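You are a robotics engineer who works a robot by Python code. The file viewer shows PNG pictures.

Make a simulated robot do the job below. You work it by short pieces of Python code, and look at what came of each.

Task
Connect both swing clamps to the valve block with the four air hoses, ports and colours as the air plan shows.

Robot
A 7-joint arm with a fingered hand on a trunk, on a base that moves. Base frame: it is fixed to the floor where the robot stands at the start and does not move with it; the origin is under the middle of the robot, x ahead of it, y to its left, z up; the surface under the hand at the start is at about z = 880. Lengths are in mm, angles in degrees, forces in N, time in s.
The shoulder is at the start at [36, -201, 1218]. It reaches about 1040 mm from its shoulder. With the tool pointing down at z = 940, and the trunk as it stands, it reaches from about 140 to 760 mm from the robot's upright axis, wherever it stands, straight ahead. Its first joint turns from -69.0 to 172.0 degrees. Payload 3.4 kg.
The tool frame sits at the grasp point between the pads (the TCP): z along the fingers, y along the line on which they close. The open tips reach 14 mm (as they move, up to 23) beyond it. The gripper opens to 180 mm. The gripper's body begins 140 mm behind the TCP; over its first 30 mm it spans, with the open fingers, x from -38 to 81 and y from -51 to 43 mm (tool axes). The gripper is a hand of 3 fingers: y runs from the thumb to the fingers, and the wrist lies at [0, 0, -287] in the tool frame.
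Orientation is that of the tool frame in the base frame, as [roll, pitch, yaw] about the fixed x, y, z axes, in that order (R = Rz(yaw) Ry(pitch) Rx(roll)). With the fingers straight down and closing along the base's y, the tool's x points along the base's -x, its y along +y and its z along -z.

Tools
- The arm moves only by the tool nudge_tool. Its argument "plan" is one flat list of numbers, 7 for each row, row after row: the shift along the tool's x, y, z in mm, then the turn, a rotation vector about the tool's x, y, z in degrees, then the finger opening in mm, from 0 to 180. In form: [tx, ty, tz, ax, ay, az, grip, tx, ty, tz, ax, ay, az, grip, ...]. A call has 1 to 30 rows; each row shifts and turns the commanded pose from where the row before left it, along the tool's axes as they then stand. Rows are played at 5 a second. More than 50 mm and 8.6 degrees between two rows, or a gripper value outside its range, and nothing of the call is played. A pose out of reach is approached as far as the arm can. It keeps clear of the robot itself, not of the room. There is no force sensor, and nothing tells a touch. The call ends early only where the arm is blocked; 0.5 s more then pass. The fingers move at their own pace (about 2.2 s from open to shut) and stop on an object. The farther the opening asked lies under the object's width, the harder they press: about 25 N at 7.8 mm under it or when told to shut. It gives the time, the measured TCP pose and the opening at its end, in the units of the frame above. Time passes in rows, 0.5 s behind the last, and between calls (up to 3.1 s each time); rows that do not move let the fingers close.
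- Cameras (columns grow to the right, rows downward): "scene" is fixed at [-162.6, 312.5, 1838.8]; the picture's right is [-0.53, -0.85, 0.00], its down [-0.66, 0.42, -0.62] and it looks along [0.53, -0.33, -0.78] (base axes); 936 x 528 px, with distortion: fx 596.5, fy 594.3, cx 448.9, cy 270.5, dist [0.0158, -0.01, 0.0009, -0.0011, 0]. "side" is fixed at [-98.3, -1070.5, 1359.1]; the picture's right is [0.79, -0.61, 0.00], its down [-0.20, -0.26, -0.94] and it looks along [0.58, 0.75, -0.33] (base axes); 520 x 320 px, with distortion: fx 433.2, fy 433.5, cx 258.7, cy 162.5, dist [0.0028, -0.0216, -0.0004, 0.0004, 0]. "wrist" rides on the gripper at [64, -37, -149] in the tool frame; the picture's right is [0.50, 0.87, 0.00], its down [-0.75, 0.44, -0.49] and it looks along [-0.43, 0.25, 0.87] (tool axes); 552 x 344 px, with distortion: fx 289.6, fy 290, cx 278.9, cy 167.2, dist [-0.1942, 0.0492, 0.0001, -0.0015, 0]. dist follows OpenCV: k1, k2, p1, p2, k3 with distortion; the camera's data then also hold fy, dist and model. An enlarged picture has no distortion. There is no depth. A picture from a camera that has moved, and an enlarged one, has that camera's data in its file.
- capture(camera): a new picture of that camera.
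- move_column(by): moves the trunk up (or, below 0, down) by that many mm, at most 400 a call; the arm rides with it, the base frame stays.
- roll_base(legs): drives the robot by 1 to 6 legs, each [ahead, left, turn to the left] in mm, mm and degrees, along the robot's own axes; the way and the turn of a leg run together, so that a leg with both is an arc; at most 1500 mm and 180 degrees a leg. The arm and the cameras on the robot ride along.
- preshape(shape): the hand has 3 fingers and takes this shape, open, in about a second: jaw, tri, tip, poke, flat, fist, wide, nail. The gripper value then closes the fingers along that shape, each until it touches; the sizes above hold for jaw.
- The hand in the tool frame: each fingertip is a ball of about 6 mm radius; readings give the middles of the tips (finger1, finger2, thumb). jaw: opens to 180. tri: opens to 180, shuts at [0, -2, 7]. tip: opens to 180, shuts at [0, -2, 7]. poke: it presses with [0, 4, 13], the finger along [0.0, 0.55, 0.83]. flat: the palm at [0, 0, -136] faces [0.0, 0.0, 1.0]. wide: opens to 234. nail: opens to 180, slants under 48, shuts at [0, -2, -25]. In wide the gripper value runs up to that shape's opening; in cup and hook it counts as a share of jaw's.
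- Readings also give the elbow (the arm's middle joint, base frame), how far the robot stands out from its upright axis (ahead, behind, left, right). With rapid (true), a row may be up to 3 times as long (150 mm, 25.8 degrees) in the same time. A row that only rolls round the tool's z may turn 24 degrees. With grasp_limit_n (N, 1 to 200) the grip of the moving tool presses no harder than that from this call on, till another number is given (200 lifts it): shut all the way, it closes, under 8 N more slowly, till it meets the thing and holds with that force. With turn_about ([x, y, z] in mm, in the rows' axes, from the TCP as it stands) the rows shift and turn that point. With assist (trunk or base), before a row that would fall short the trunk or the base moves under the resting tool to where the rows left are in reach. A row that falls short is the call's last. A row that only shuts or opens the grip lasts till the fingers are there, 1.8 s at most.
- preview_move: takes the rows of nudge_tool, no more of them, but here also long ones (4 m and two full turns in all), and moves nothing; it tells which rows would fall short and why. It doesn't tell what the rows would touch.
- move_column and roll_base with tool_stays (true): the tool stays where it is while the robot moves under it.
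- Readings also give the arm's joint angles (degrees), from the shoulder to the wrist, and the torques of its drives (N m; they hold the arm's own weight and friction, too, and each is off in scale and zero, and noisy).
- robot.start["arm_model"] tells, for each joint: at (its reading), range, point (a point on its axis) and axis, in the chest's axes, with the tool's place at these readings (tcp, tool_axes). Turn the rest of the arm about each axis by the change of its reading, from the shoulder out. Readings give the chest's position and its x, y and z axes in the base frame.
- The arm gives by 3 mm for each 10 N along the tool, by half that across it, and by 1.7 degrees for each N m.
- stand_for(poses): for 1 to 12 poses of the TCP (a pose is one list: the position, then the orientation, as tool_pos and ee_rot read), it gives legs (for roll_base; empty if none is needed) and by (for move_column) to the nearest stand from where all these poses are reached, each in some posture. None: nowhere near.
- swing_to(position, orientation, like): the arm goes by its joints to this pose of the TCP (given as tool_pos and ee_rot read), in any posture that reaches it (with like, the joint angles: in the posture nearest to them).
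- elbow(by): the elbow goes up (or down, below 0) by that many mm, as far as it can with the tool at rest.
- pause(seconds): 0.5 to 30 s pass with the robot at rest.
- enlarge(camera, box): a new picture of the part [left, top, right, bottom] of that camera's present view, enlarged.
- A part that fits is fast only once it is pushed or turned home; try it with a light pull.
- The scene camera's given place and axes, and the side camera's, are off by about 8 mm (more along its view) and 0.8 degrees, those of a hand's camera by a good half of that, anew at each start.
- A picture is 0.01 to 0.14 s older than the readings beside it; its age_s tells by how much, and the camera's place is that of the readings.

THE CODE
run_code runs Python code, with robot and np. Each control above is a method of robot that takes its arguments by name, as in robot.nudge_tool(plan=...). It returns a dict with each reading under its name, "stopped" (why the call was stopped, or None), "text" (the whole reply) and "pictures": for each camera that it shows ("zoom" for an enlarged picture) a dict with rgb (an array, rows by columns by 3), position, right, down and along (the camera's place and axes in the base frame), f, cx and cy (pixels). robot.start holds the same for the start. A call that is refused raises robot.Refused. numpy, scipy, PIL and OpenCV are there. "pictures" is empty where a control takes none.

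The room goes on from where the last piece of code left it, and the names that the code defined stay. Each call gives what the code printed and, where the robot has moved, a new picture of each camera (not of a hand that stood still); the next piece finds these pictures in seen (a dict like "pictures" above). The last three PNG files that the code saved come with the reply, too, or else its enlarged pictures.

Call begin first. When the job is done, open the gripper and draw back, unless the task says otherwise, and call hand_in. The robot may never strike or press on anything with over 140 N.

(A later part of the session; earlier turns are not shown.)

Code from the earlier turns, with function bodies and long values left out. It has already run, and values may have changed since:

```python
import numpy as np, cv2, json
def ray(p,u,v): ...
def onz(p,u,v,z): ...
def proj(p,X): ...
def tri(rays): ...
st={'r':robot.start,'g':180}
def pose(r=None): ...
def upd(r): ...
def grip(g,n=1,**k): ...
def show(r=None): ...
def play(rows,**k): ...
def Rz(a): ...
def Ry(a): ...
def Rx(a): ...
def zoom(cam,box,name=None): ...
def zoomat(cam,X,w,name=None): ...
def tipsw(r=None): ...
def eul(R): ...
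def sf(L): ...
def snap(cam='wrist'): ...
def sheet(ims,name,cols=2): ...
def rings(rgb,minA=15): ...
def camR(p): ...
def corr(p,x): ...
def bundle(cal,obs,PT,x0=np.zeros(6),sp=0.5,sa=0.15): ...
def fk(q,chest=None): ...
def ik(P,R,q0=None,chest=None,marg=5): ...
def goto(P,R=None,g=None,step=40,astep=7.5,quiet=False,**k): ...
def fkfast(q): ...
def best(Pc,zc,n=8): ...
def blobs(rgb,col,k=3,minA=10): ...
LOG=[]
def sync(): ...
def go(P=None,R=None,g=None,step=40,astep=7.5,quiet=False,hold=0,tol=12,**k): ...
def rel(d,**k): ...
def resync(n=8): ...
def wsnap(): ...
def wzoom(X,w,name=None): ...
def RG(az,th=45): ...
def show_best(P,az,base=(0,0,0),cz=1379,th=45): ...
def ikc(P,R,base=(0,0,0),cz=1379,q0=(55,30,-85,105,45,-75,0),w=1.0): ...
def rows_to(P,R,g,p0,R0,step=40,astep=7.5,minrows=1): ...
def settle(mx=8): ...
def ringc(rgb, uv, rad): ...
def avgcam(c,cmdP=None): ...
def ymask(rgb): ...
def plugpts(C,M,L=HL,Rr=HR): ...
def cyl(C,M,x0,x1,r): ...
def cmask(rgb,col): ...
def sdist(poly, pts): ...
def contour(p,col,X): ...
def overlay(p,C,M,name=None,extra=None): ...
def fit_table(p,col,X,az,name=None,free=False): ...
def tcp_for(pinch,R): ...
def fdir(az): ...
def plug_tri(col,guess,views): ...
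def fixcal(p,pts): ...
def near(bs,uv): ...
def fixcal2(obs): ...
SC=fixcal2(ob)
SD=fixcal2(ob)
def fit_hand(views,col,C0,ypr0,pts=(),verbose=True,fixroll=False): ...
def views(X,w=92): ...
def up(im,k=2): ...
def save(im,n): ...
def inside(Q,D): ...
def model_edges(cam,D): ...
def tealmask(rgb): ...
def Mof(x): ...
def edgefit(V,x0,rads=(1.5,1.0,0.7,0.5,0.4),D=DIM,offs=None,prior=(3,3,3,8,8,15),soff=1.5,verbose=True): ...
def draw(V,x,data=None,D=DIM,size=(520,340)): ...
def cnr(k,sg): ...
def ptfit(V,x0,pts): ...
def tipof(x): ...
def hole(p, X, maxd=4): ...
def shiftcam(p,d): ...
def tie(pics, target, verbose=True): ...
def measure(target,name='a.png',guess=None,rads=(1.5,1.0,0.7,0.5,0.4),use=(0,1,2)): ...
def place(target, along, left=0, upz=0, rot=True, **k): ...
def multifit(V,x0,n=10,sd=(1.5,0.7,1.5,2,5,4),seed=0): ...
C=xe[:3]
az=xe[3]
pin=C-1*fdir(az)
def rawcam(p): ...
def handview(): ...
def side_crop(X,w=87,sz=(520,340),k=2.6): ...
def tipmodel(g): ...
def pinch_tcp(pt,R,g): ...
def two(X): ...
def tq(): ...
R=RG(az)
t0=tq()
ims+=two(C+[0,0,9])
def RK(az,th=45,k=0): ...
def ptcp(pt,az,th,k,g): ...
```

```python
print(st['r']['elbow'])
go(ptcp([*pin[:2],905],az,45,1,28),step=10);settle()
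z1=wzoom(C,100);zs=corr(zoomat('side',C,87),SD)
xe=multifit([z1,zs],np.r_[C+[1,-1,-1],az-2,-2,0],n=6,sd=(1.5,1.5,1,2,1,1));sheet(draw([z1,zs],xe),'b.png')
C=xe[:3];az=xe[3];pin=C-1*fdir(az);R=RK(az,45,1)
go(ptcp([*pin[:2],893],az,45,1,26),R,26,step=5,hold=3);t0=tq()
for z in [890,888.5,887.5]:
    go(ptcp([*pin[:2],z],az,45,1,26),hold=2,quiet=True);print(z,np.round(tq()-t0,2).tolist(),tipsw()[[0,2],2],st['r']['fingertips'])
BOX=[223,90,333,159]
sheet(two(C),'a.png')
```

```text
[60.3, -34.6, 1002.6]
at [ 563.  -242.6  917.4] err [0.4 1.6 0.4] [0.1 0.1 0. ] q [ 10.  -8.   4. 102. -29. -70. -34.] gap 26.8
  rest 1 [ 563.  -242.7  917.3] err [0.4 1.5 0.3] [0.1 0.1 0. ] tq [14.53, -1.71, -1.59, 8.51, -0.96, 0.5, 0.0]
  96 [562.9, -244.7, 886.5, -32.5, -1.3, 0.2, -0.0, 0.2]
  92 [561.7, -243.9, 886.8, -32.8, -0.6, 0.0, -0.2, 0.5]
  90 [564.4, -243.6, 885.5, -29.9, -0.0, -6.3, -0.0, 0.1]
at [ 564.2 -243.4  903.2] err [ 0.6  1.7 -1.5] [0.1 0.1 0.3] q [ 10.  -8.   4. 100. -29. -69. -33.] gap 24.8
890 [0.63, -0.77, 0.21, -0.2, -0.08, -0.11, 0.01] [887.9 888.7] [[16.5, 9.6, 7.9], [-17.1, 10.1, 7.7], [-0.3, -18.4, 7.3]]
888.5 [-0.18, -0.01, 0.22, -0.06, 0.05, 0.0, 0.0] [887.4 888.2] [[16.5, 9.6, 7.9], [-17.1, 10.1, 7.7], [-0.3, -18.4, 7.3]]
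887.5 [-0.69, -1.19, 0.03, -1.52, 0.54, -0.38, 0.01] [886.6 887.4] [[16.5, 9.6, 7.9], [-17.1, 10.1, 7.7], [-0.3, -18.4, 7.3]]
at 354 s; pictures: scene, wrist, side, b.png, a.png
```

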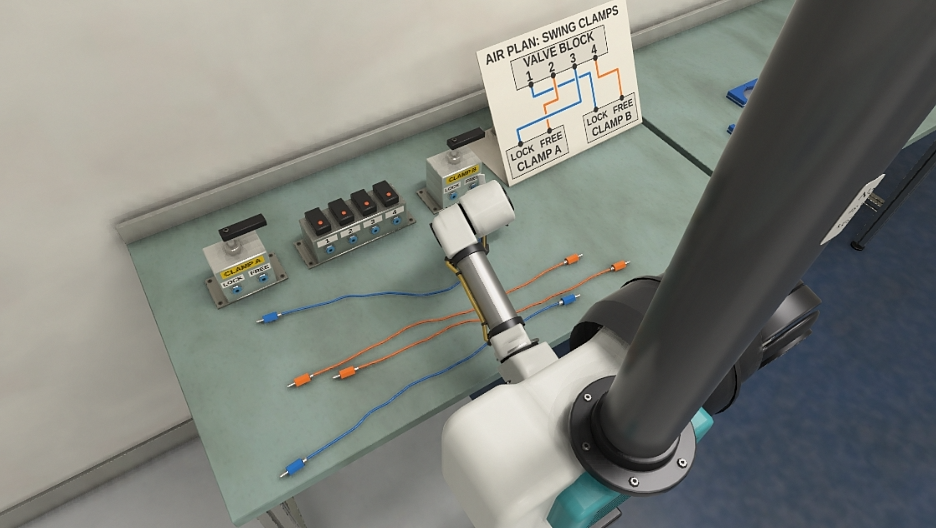

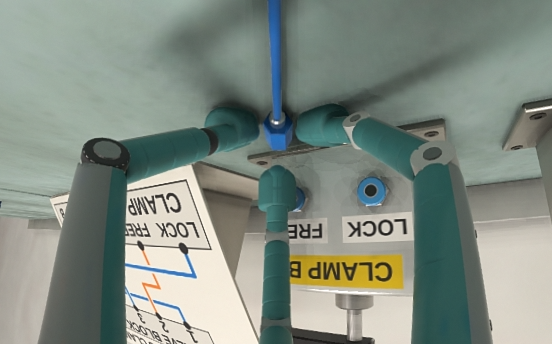

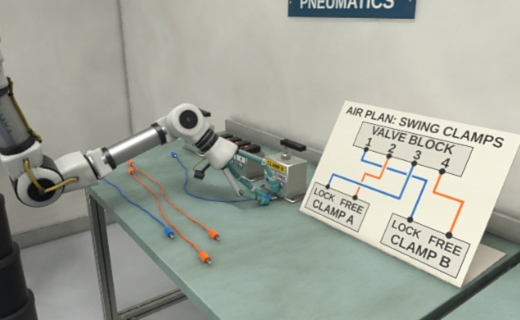

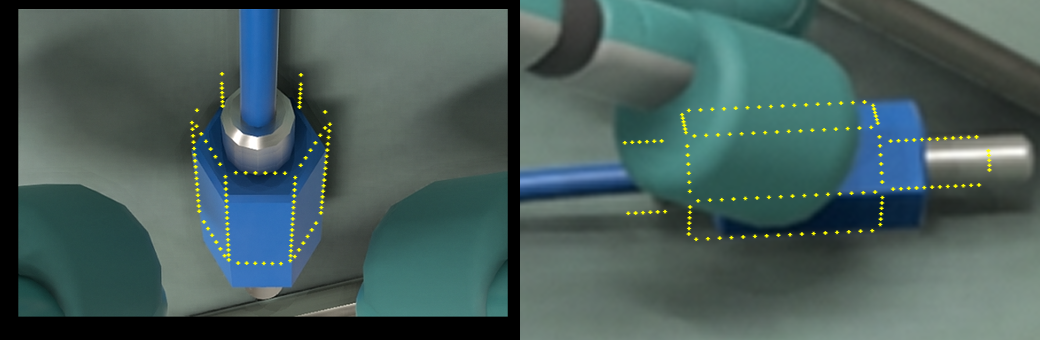

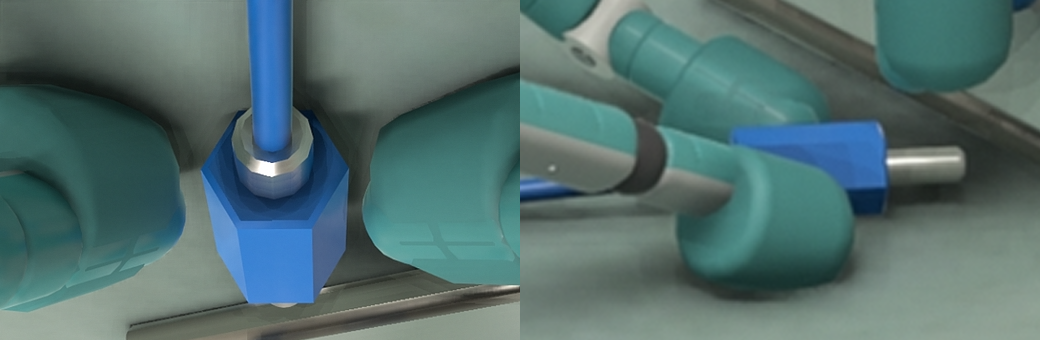

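```python
pin=pin+2*fdir(az)
ims=[]
go(ptcp([*pin[:2],887.5],az,45,1,26),hold=1,quiet=True)
go(ptcp([*pin[:2],887.3],az,45,1,20),g=20,hold=3,quiet=True);print(np.round(tq()-t0,2).tolist(),st['r']['finger_gap'],st['r']['fingertips']);ims+=two(C)
go(g=13,hold=5,quiet=True);print(np.round(tq()-t0,2).tolist(),st['r']['finger_gap'],st['r']['fingertips']);ims+=two(C)
upd(robot.pause(seconds=2));print(np.round(tq()-t0,2).tolist(),st['r']['finger_gap'],st['r']['fingertips']);ims+=two(C)
sheet(ims,'a.png')
```

```text
[-2.23, -0.47, 0.5, -1.27, 0.35, -0.59, -0.05] 22.6 [[9.9, 7.5, 4.6], [-11.7, 7.0, 6.0], [0.1, -15.0, 5.8]]
[-3.18, -1.1, 0.43, -2.72, 0.8, -0.96, -0.01] 19.6 [[7.5, 6.4, 5.5], [-1.3, 1.3, 0.5], [-0.1, -10.6, 3.6]]
[-3.06, -1.2, 0.72, -2.67, 0.8, -0.91, -0.01] 19.6 [[7.5, 6.4, 5.5], [-1.3, 1.3, 0.5], [-0.1, -10.6, 3.6]]
at 359 s; pictures: scene, wrist, side, a.png
```

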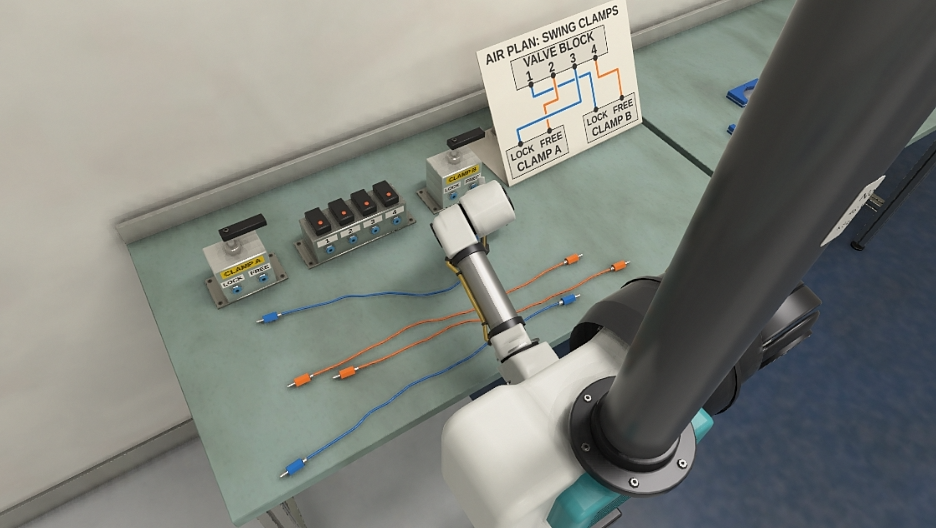

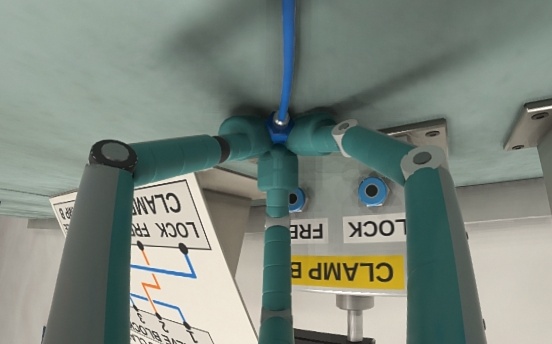

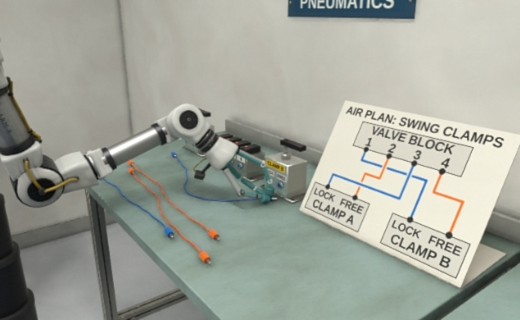

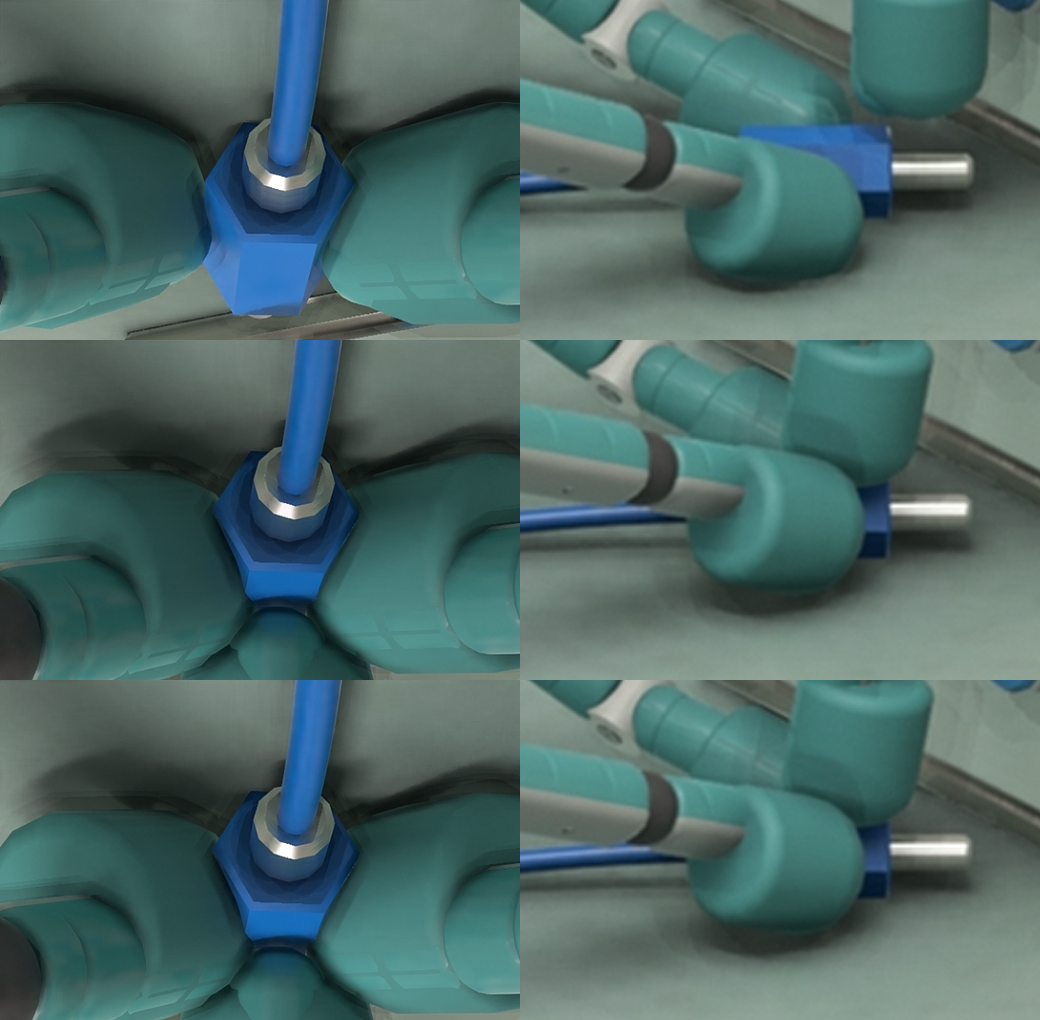

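```python
go(g=30,hold=4,quiet=True)
rel([-12,8,40],step=10,quiet=True)
go([500,-250,1000],step=20,quiet=True)
Co=np.array([348.6,-332,886.5]);azo=-92
go(Co+[0,0,90],RG(azo-90,0),60,step=20,astep=5);settle();print(st['r']['elbow'])
z1=wzoom(Co,120);Co,azo=fit_table(z1,'o',Co,azo,'a.png')
```

```text
at [ 348.9 -332.1  977. ] err [ 0.3 -0.1  0.5] [-0.  -0.  -0.1] q [  48.  -17.   54.  105.  -52. -116.  -64.] gap 59.2
  rest 1 [ 349.  -332.   977.1] err [0.4 0.  0.6] [-0.  -0.  -0.1] tq [20.56, 1.12, -6.54, 4.83, -0.75, 0.02, -0.01]
[251.5, -11.8, 1133.3]
plug [348.61, -329.58, -94.22] med res 0.08 388
at 372 s; pictures: scene, wrist, side, a.png
```

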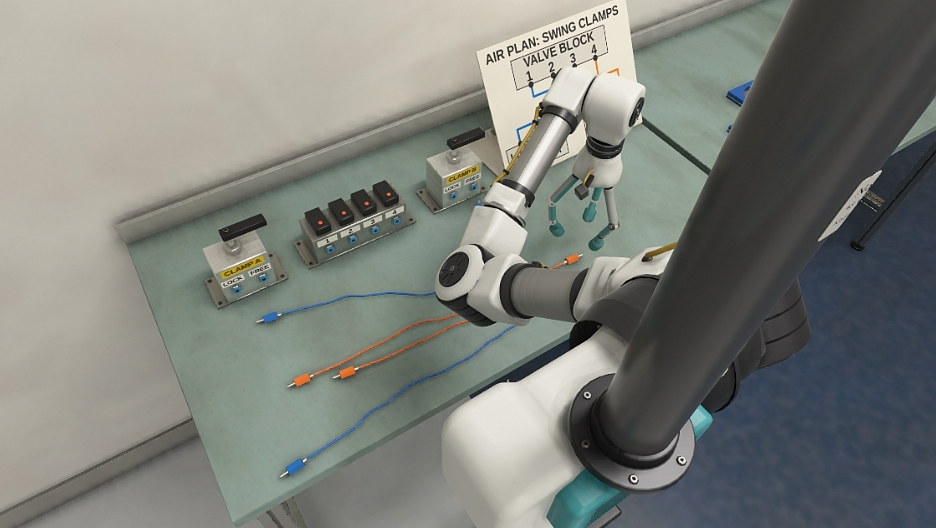

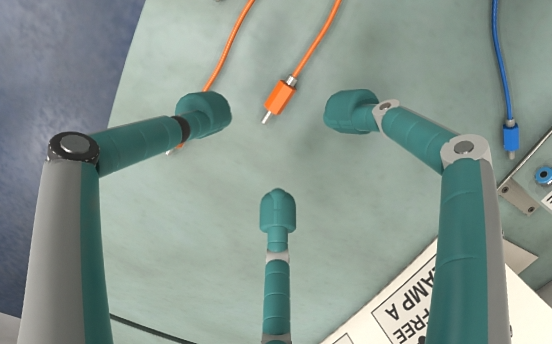

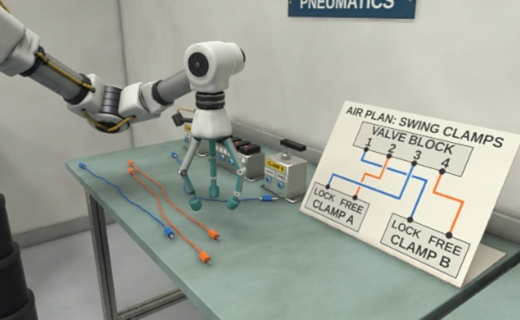

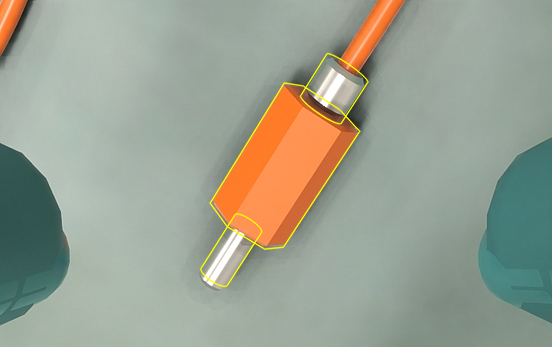

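```python
def repose(P,R,q0=(55,30,-85,105,45,-75,0)):
    q,e,m=ikc(P,R,tuple(st['r']['robot x, y, heading']),st['r']['chest position'][2],q0=q0);print('like',q,e,m)
    r=upd(robot.swing_to(position=[float(a) for a in P],orientation=eul(R),like=q));st['cmd']=(np.array(P,float),R);LOG.clear()
    print(r['joint angles'],r['elbow']);settle()
go(Co+[30,0,170],step=20,quiet=True)
repose(Co+[30,0,200],RG(azo-90,0),(60,60,-90,120,55,-80,0))
go(Co+[0,0,60],RG(azo-90,0),40,step=20);settle();print(st['r']['elbow'])
```

```text
like [89, 83, -88, 122, 90, -90, 43] 0.0 22
[76.8, 82.8, -75.6, 123.1, 88.9, -91.9, 44.1] [40.5, -475.4, 1367.5]
  rest 1 [ 379.1 -330.9 1087.2] err [ 0.5 -1.3  0.2] [-0.  -0.2  0. ] tq [12.42, 3.74, 9.3, 0.0, -0.81, 0.06, -0.01]
at [ 348.5 -329.3  944.8] err [-0.1  0.3 -2.2] [-0.  -0.2  0. ] q [ 62.  84. -84. 124.  75. -74.  46.] gap 39.0
  rest 1 [ 348.4 -329.5  944.8] err [-0.2  0.1 -2.2] [-0.  -0.2  0. ] tq [11.47, 8.17, 8.85, 1.49, -0.75, 0.08, 0.02]
[28.2, -477.5, 1345.0]
at 390 s; pictures: scene, wrist, side
```

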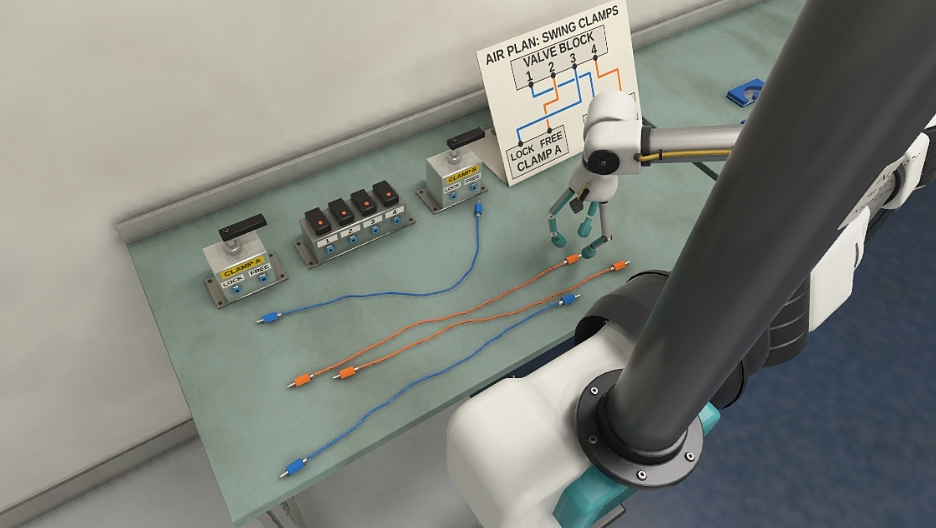

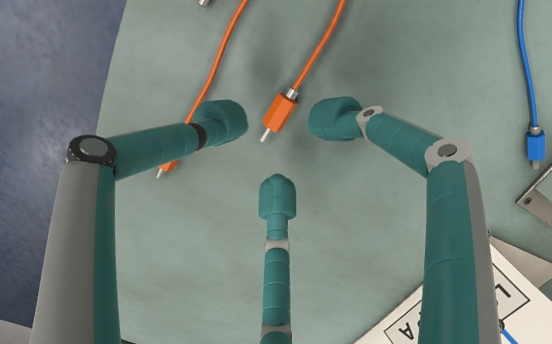

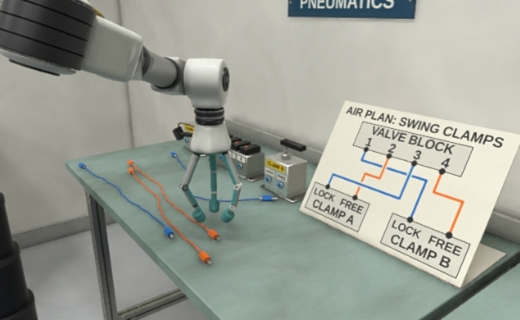

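```python
rel([0,0,20],quiet=True)
upd(robot.preshape(shape='nail'));go(g=40,hold=12,quiet=True);show()
R=RG(azo-90,0);T0=Co-R@np.array([0,-3,0.])
go([T0[0],T0[1],880],R,step=10);settle();t0=tq()
for z in np.arange(872,858,-1.5):
    go([T0[0],T0[1],z],hold=1,quiet=True);dt=tq()-t0;print(z,np.round(dt,2).tolist(),tipsw()[:,2])
    if dt[0]+dt[2]<-2.2: break
BOX=[213,100,343,182]
sheet(two(Co),'a.png')
```

```text
t 396.5 pos [346.7, -330.3, 966.0] rot [179.8, 0.0, 85.8] gap 39.7 tips [[21.0, 13.0, -25.4], [-21.9, 12.7, -24.9], [0.1, -25.6, -24.6]] q [63.4, 85.0, -81.3, 125.2, 77.2, -76.8, 45.6]
at [ 351.  -329.4  880.8] err [-0.6  0.4  0.8] [-0.  -0.2  0. ] q [ 56.  80. -85. 119.  70. -68.  47.] gap 39.7
  rest 1 [ 351.  -329.8  880.4] err [-0.6 -0.   0.4] [-0.  -0.2  0. ] tq [12.03, 9.74, 8.46, 2.07, -0.75, 0.04, 0.02]
872.0 [-0.52, 0.75, -0.16, 0.13, -0.09, 0.1, 0.03] [898.2 897.8 897.4]
870.5 [-0.42, -0.27, 0.24, -0.29, 0.01, 0.04, -0.05] [897.8 897.3 896.9]
869.0 [-0.33, -0.28, -0.15, 0.03, -0.07, 0.1, 0.03] [894.9 894.4 894. ]
867.5 [-0.48, -0.21, -0.16, -0.24, -0.08, 0.09, 0.01] [893.3 892.8 892.4]
866.0 [-0.27, -0.21, -0.13, -0.35, -0.02, 0.13, -0.06] [891.9 891.4 891. ]
864.5 [0.22, 0.09, 0.31, -0.24, 0.09, -0.03, -0.05] [890.2 889.7 889.3]
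863.0 [-0.33, -0.05, -0.04, -0.37, -0.08, 0.1, -0.03] [887.5 887.  886.6]
861.5 [-0.44, -0.83, -0.37, 0.01, 0.29, 0.14, -0.06] [886.9 886.4 886. ]
860.0 [-1.02, 0.0, -0.93, -0.64, 0.07, -0.13, 0.01] [886.2 885.7 885.4]
858.5 [-1.39, -0.79, -1.46, -1.06, 0.18, 0.07, -0.09] [886.1 885.7 885.3]
at 409 s; pictures: scene, wrist, side, a.png
```

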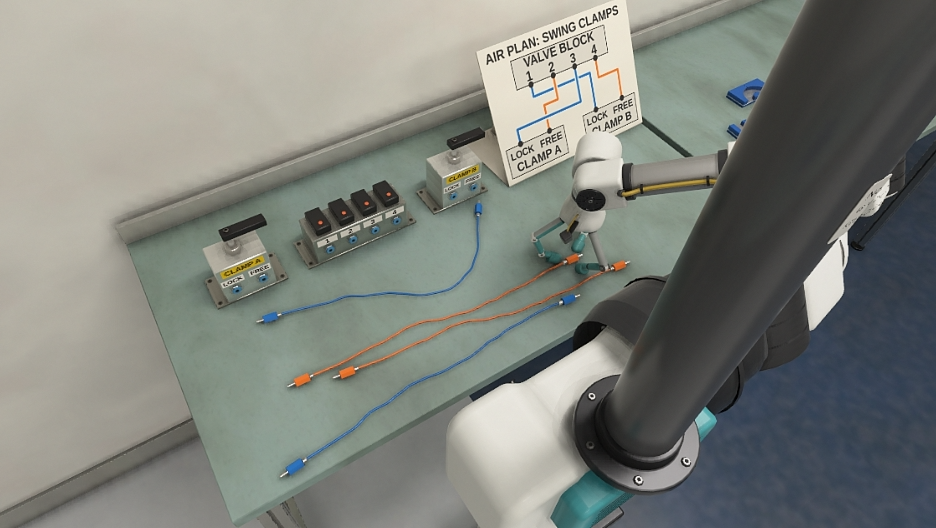

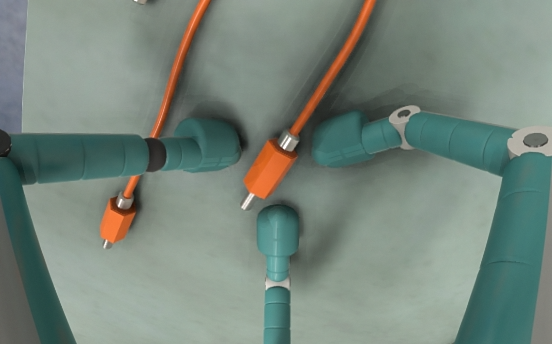

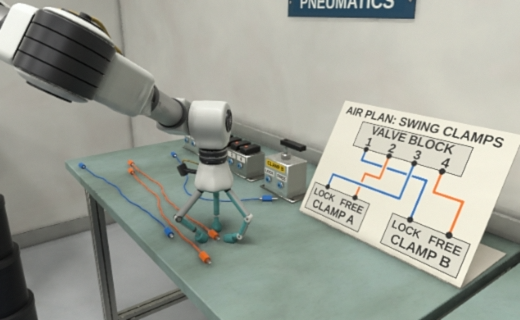

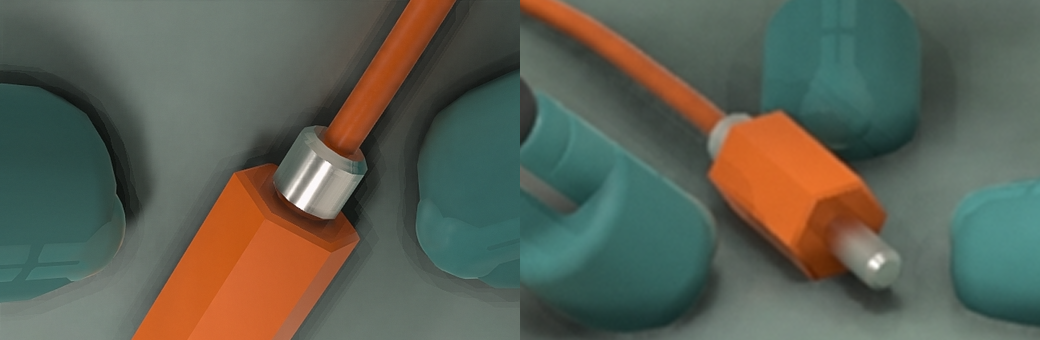

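```python
rel([0,0,1.5],quiet=True)
st['g']=0
r=grip(0,8,grasp_limit_n=5);show();BOX=[213,120,343,202];ims=two(Co)
rel([0,0,12],step=6,hold=1);show();ims+=two(Co+[0,0,10])
upd(robot.pause(seconds=15));show();ims+=two(Co+[0,0,10])
sheet(ims,'a.png')
```

```text
t 411.6 pos [351.0, -330.5, 861.7] rot [179.8, 0.0, 85.8] gap 18.5 tips [[12.2, 6.5, -24.8], [-13.0, 7.2, -26.8], [0.6, -14.9, -26.5]] q [54.0, 78.8, -85.9, 116.7, 68.0, -65.7, 46.6]
at [ 350.8 -328.1  872.9] err [-0.8  1.7  0.9] [-0.  -0.2  0. ] q [ 55.  80. -85. 118.  69. -67.  47.] gap 17.9
t 412.6 pos [350.8, -328.1, 872.9] rot [179.8, 0.0, 85.8] gap 17.9 tips [[12.2, 6.5, -24.8], [-13.0, 7.2, -26.8], [0.6, -14.9, -26.5]] q [54.7, 79.6, -85.1, 118.3, 68.7, -67.0, 46.9]
t 427.6 pos [350.7, -328.2, 872.9] rot [179.8, 0.0, 85.8] gap 18.0 tips [[12.9, 7.0, -25.3], [-13.0, 7.2, -26.8], [0.6, -14.9, -26.5]] q [54.7, 79.6, -85.2, 118.2, 68.7, -67.0, 46.9]
at 428 s; pictures: scene, wrist, side, a.png
```

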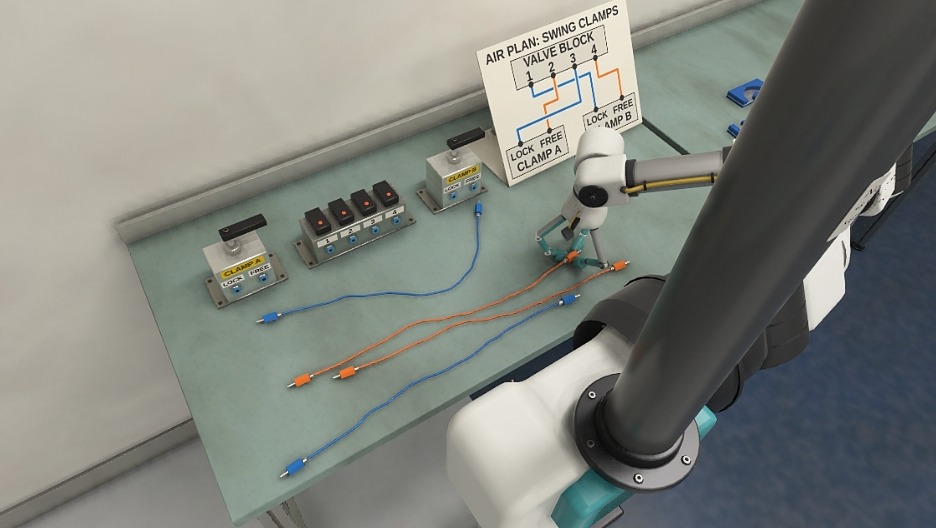

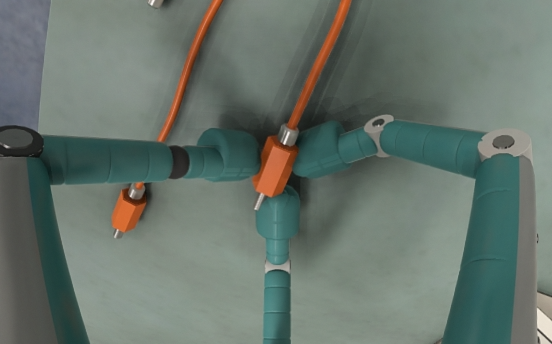

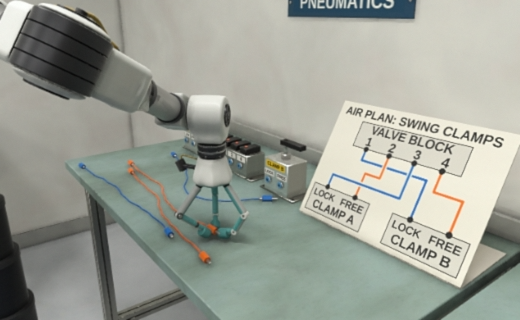

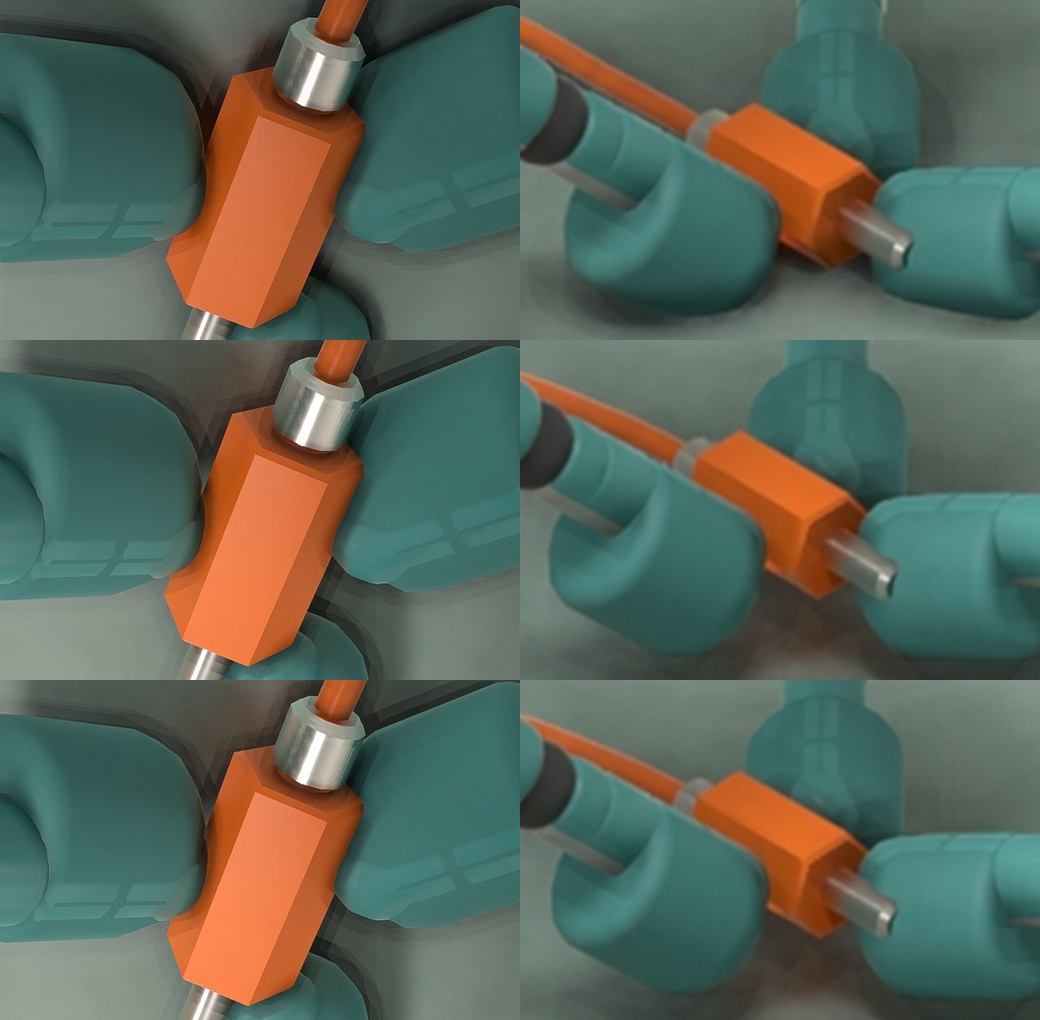

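```python
p,R=pose();hv=handview()
def toworld(h,p,R):
    q=dict(h);q['position']=p+R@h['position'];q['right'],q['down'],q['along']=R@h['right'],R@h['down'],R@h['along'];return q
X=tipsw().mean(0);print(tipsw())
BOX=[218,124,348,206]
V=[toworld(handview(),p,R),corr(zoomat('scene',X,156),SC),corr(zoomat('side',X,87),SD)]
x1=ptfit(V,np.r_[X,azo+12,0,0],[(0,cnr(1,-1),(310,123)),(0,cnr(2,-1),(238,98)),(0,cnr(2,1),(166,285)),(0,cnr(1,1),(232,313))]) if False else None
save(up(V[0]['rgb']),'a.png');save(V[1]['rgb'],'b.png');save(up(V[2]['rgb']),'c.png')
```

```text
[[ 358.5 -315.8  898.2]
 [ 356.8 -341.7  899.7]
 [ 335.8 -326.5  899.3]]
at 428 s; pictures: a.png, b.png, c.png
```

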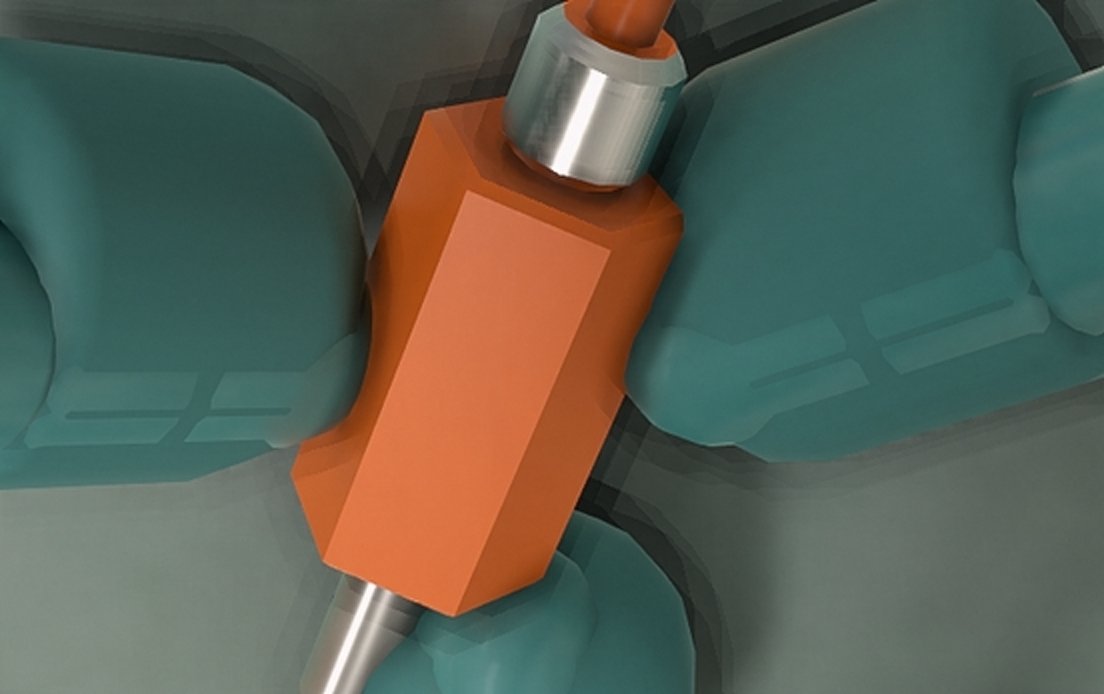

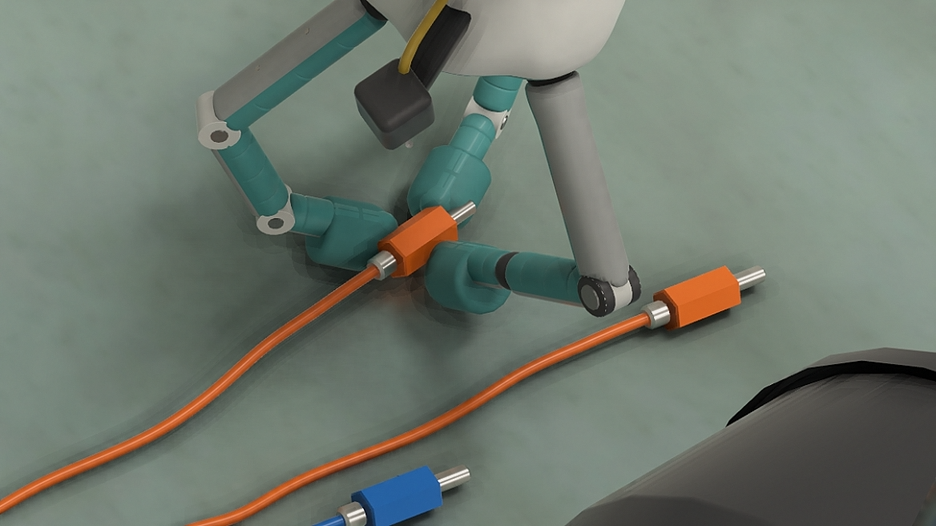

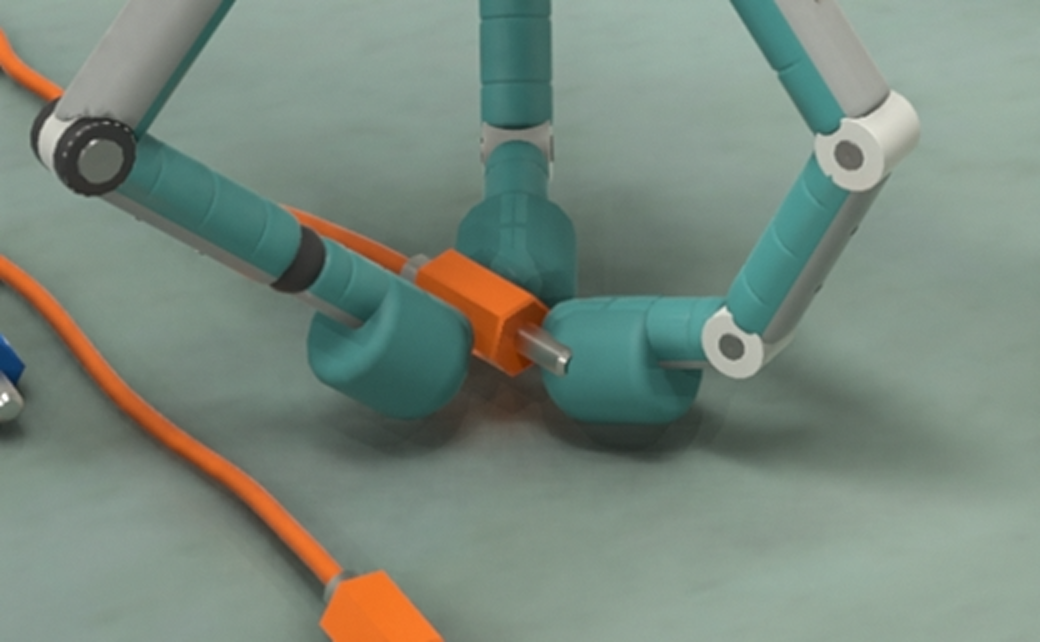

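```python
h=lambda u,v:((u-.5)/2,(v-.5)/2)
x1=ptfit(V,np.r_[X,azo+12,0,0],[(0,cnr(2,-1),h(467,190)),(0,cnr(1,-1),h(611,250)),(0,cnr(2,1),h(323,562)),(0,cnr(1,1),h(455,616)),(0,cnr(3,-1),h(425,111)),(0,cnr(3,1),h(291,475)),(0,cnr(0,1),h(543,577))])
x2,dd=edgefit(V[:1],x1[:6],rads=(0.7,0.5,0.4))
x3,dd=edgefit(V,x2,rads=(2,1.5,1,0.7,0.5,0.4),soff=2)
sheet(draw(V,x3),'a.png')
for xx in (x2,x3): print((tipsw()-xx[:3])@Mof(xx))
```

```text
ptfit [ 347.3 -322.7  899.7  -84.1   -1.4   11.2    0.     0.     0.     0. ] [-0.  -0.   0.1  0.  -0.  -0.2  0.1 -0.1 -0.1  0.2 -0.1 -0.1  0.1  0.2]
fit [347.5, -323.4, 898.8, -84.5, -2.6, 11.6] n [85] med 0.15
fit [347.7, -324.0, 898.1, -85.4, -9.0, 11.7, 1.7, 0.5, -0.5, 1.2] n [84, 83, 60] med 0.41
[[ -6.5  11.4  -2.6]
 [ 19.1   7.4  -1.4]
 [  2.  -11.6   2.9]]
[[ -7.2  11.5  -1. ]
 [ 18.3   7.3  -2.7]
 [  1.7 -11.6   3.5]]
at 428 s; pictures: a.png
```

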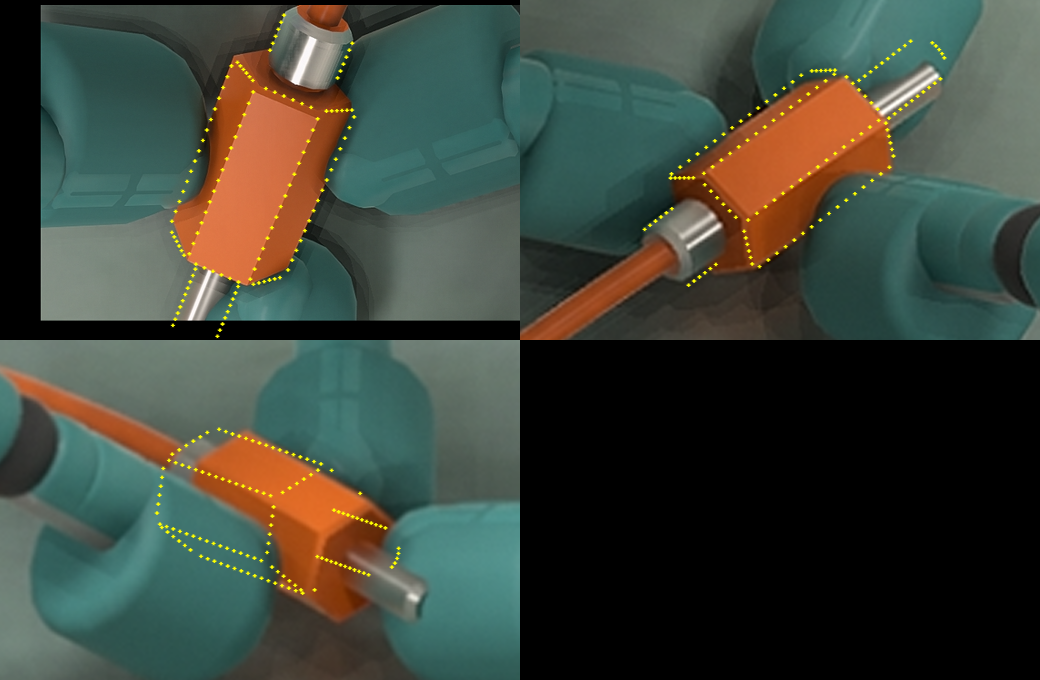

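```python
rel([0,0,-11.5],step=4,hold=1,quiet=True)
go(g=38,hold=6,quiet=True)
rel([0,0,60],step=15,quiet=True);rel([30,30,80],step=20,quiet=True)
upd(robot.preshape(shape='jaw'));go(g=30,hold=10,quiet=True)
TH=48;az=-40;C=np.array([567,-246,886.5])
go([470,-240,1020],RK(az,25,1),step=20,astep=5);print(st['r']['elbow'])
go(ptcp(C+[0,0,55]-25*fdir(az),az,TH,1,30),RK(az,TH,1),step=15,astep=4);settle();print(st['r']['elbow'])
z1=wzoom(C,100,'a.png');zs=corr(zoomat('side',C,87,'b.png'),SD)
```

```text
at [ 471.3 -241.2 1019.6] err [ 1.3 -1.2 -0.4] [0.2 0.1 0.1] q [ 68.  66. -85. 129.  49. -91.  45.] gap 31.1
[137.7, -435.8, 1303.2]
at [ 548.9 -231.6  952.7] err [-0.3 -0.5 -1.3] [ 0.3  0.1 -0. ] q [ 59.  52. -96. 114.  14. -90.  56.] gap 31.1
  rest 1 [ 549.1 -231.1  952.7] err [-0.1  0.  -1.3] [ 0.4  0.  -0.1] tq [18.13, 4.97, 8.37, 3.35, -1.04, -0.16, 0.01]
[185.0, -382.4, 1234.2]
at 450 s; pictures: scene, wrist, side, a.png, b.png
```

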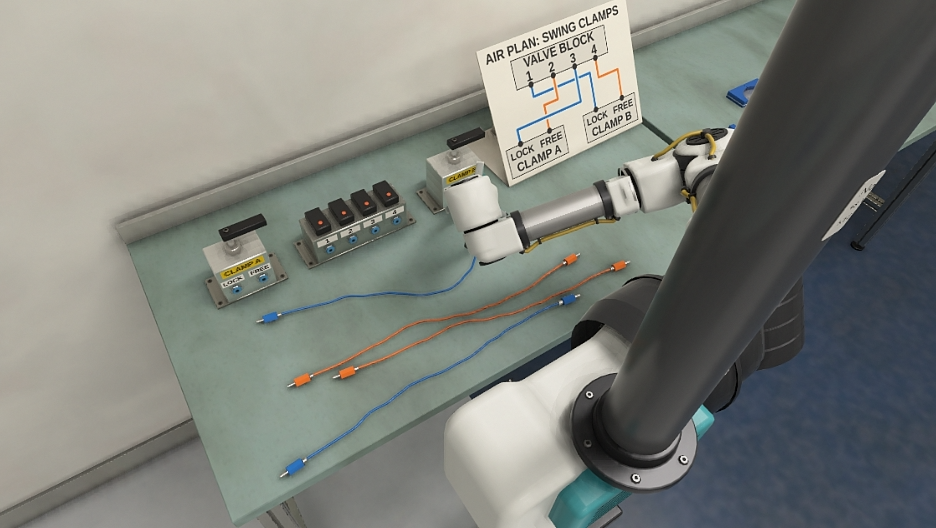

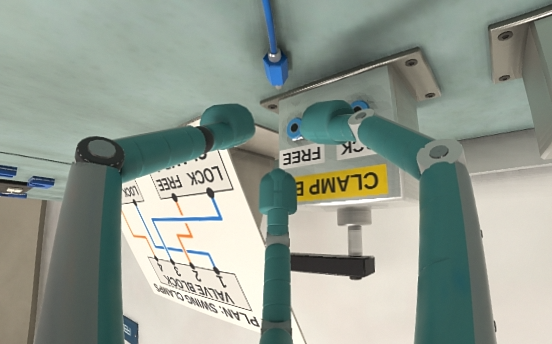

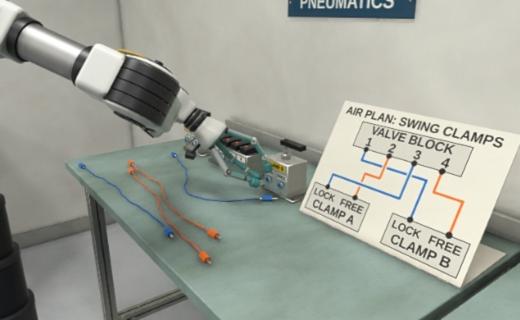

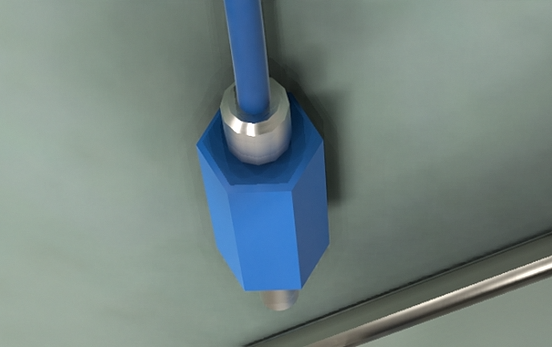

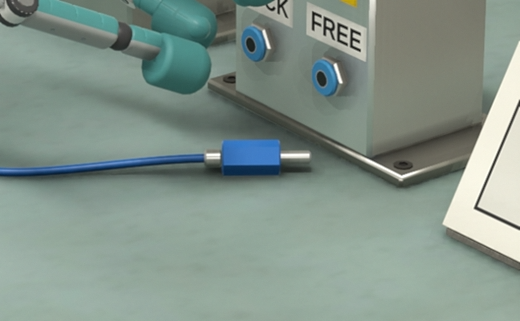

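```python
def locate(col,C,az,side=True,name='b.png'):
    z1=wzoom(C,110);C,az=fit_table(z1,col,C,az)
    V=[z1]+([corr(zoomat('side',C,87),SD)] if side else [])
    x,dd=edgefit(V,np.r_[C[:2],886.5,az,-1,0],prior=(3,3,0.5 if side else 0.2,5,1,1),soff=1.0)
    if name: sheet(draw(V,x),name)
    return x[:3],x[3]
C,az=locate('b',C,az)
pin=C-2*fdir(az);R=RK(az,TH,1)
def at(z,g,**k):
    k.setdefault('quiet',True);return go(ptcp([*pin[:2],z],az,TH,1,g),RK(az,TH,1),g,**k)
at(915,27,step=10);at(893,27,step=6);settle();t0=tq()
def load():
    # force on the tips from the change of the drive torques (base axes, N)
    q=np.array(st['r']['joint angles']);p0=fk(q)[0];J=np.stack([(fk(q+np.eye(7)[i]*0.1)[0]-p0)/np.radians(0.1)/1000 for i in range(7)],0)
    w=1/np.array([0.45,0.5,0.35,0.35,0.08,0.08,0.05])
    return np.linalg.lstsq(np.r_[J*w[:,None],np.eye(3)*0.15],np.r_[-(tq()-t0)*w,0,0,0],rcond=None)[0]
def touchdown(g,z0,F=1.5,dz=0.7,zmin=883.5):
    z=z0
    while z>=zmin:
        at(z,g,hold=1);f=load();print(' ',round(z,1),f,tipsw()[[0,2],2].mean().round(1))
        if f[2]>F: break
        z-=dz
    return z
BOX=[223,90,333,159]
zt=touchdown(24,890)
ims=two(C);print(st['r']['finger_gap'],st['r']['fingertips'])
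sheet(ims,'a.png')
```

```text
plug [569.11, -249.5, -36.8] med res 0.06 418
fit [568.8, -249.2, 887.1, -36.5, -1.3, -0.0, -1.5, 0.8] n [114, 130] med 0.25
  rest 1 [ 569.  -248.2  904.3] err [ 0.7  0.6 -0.6] [ 0.1  0.1 -0.3] tq [18.12, 5.36, 8.32, 3.08, -1.02, -0.18, 0.01]
  890 [-0.6  0.   0.5] 889.7
  889.3 [ 0.1 -0.   0. ] 889.6
  888.6 [-0.2 -0.1  0.4] 888.8
  887.9 [ 0.2 -0.1  0.6] 888.8
  887.2 [-0.7  0.1  2.3] 888.3
25.3 [[15.7, 9.6, 7.2], [-15.6, 9.7, 6.8], [0.1, -18.2, 7.2]]
at 459 s; pictures: scene, wrist, side, b.png, a.png
```

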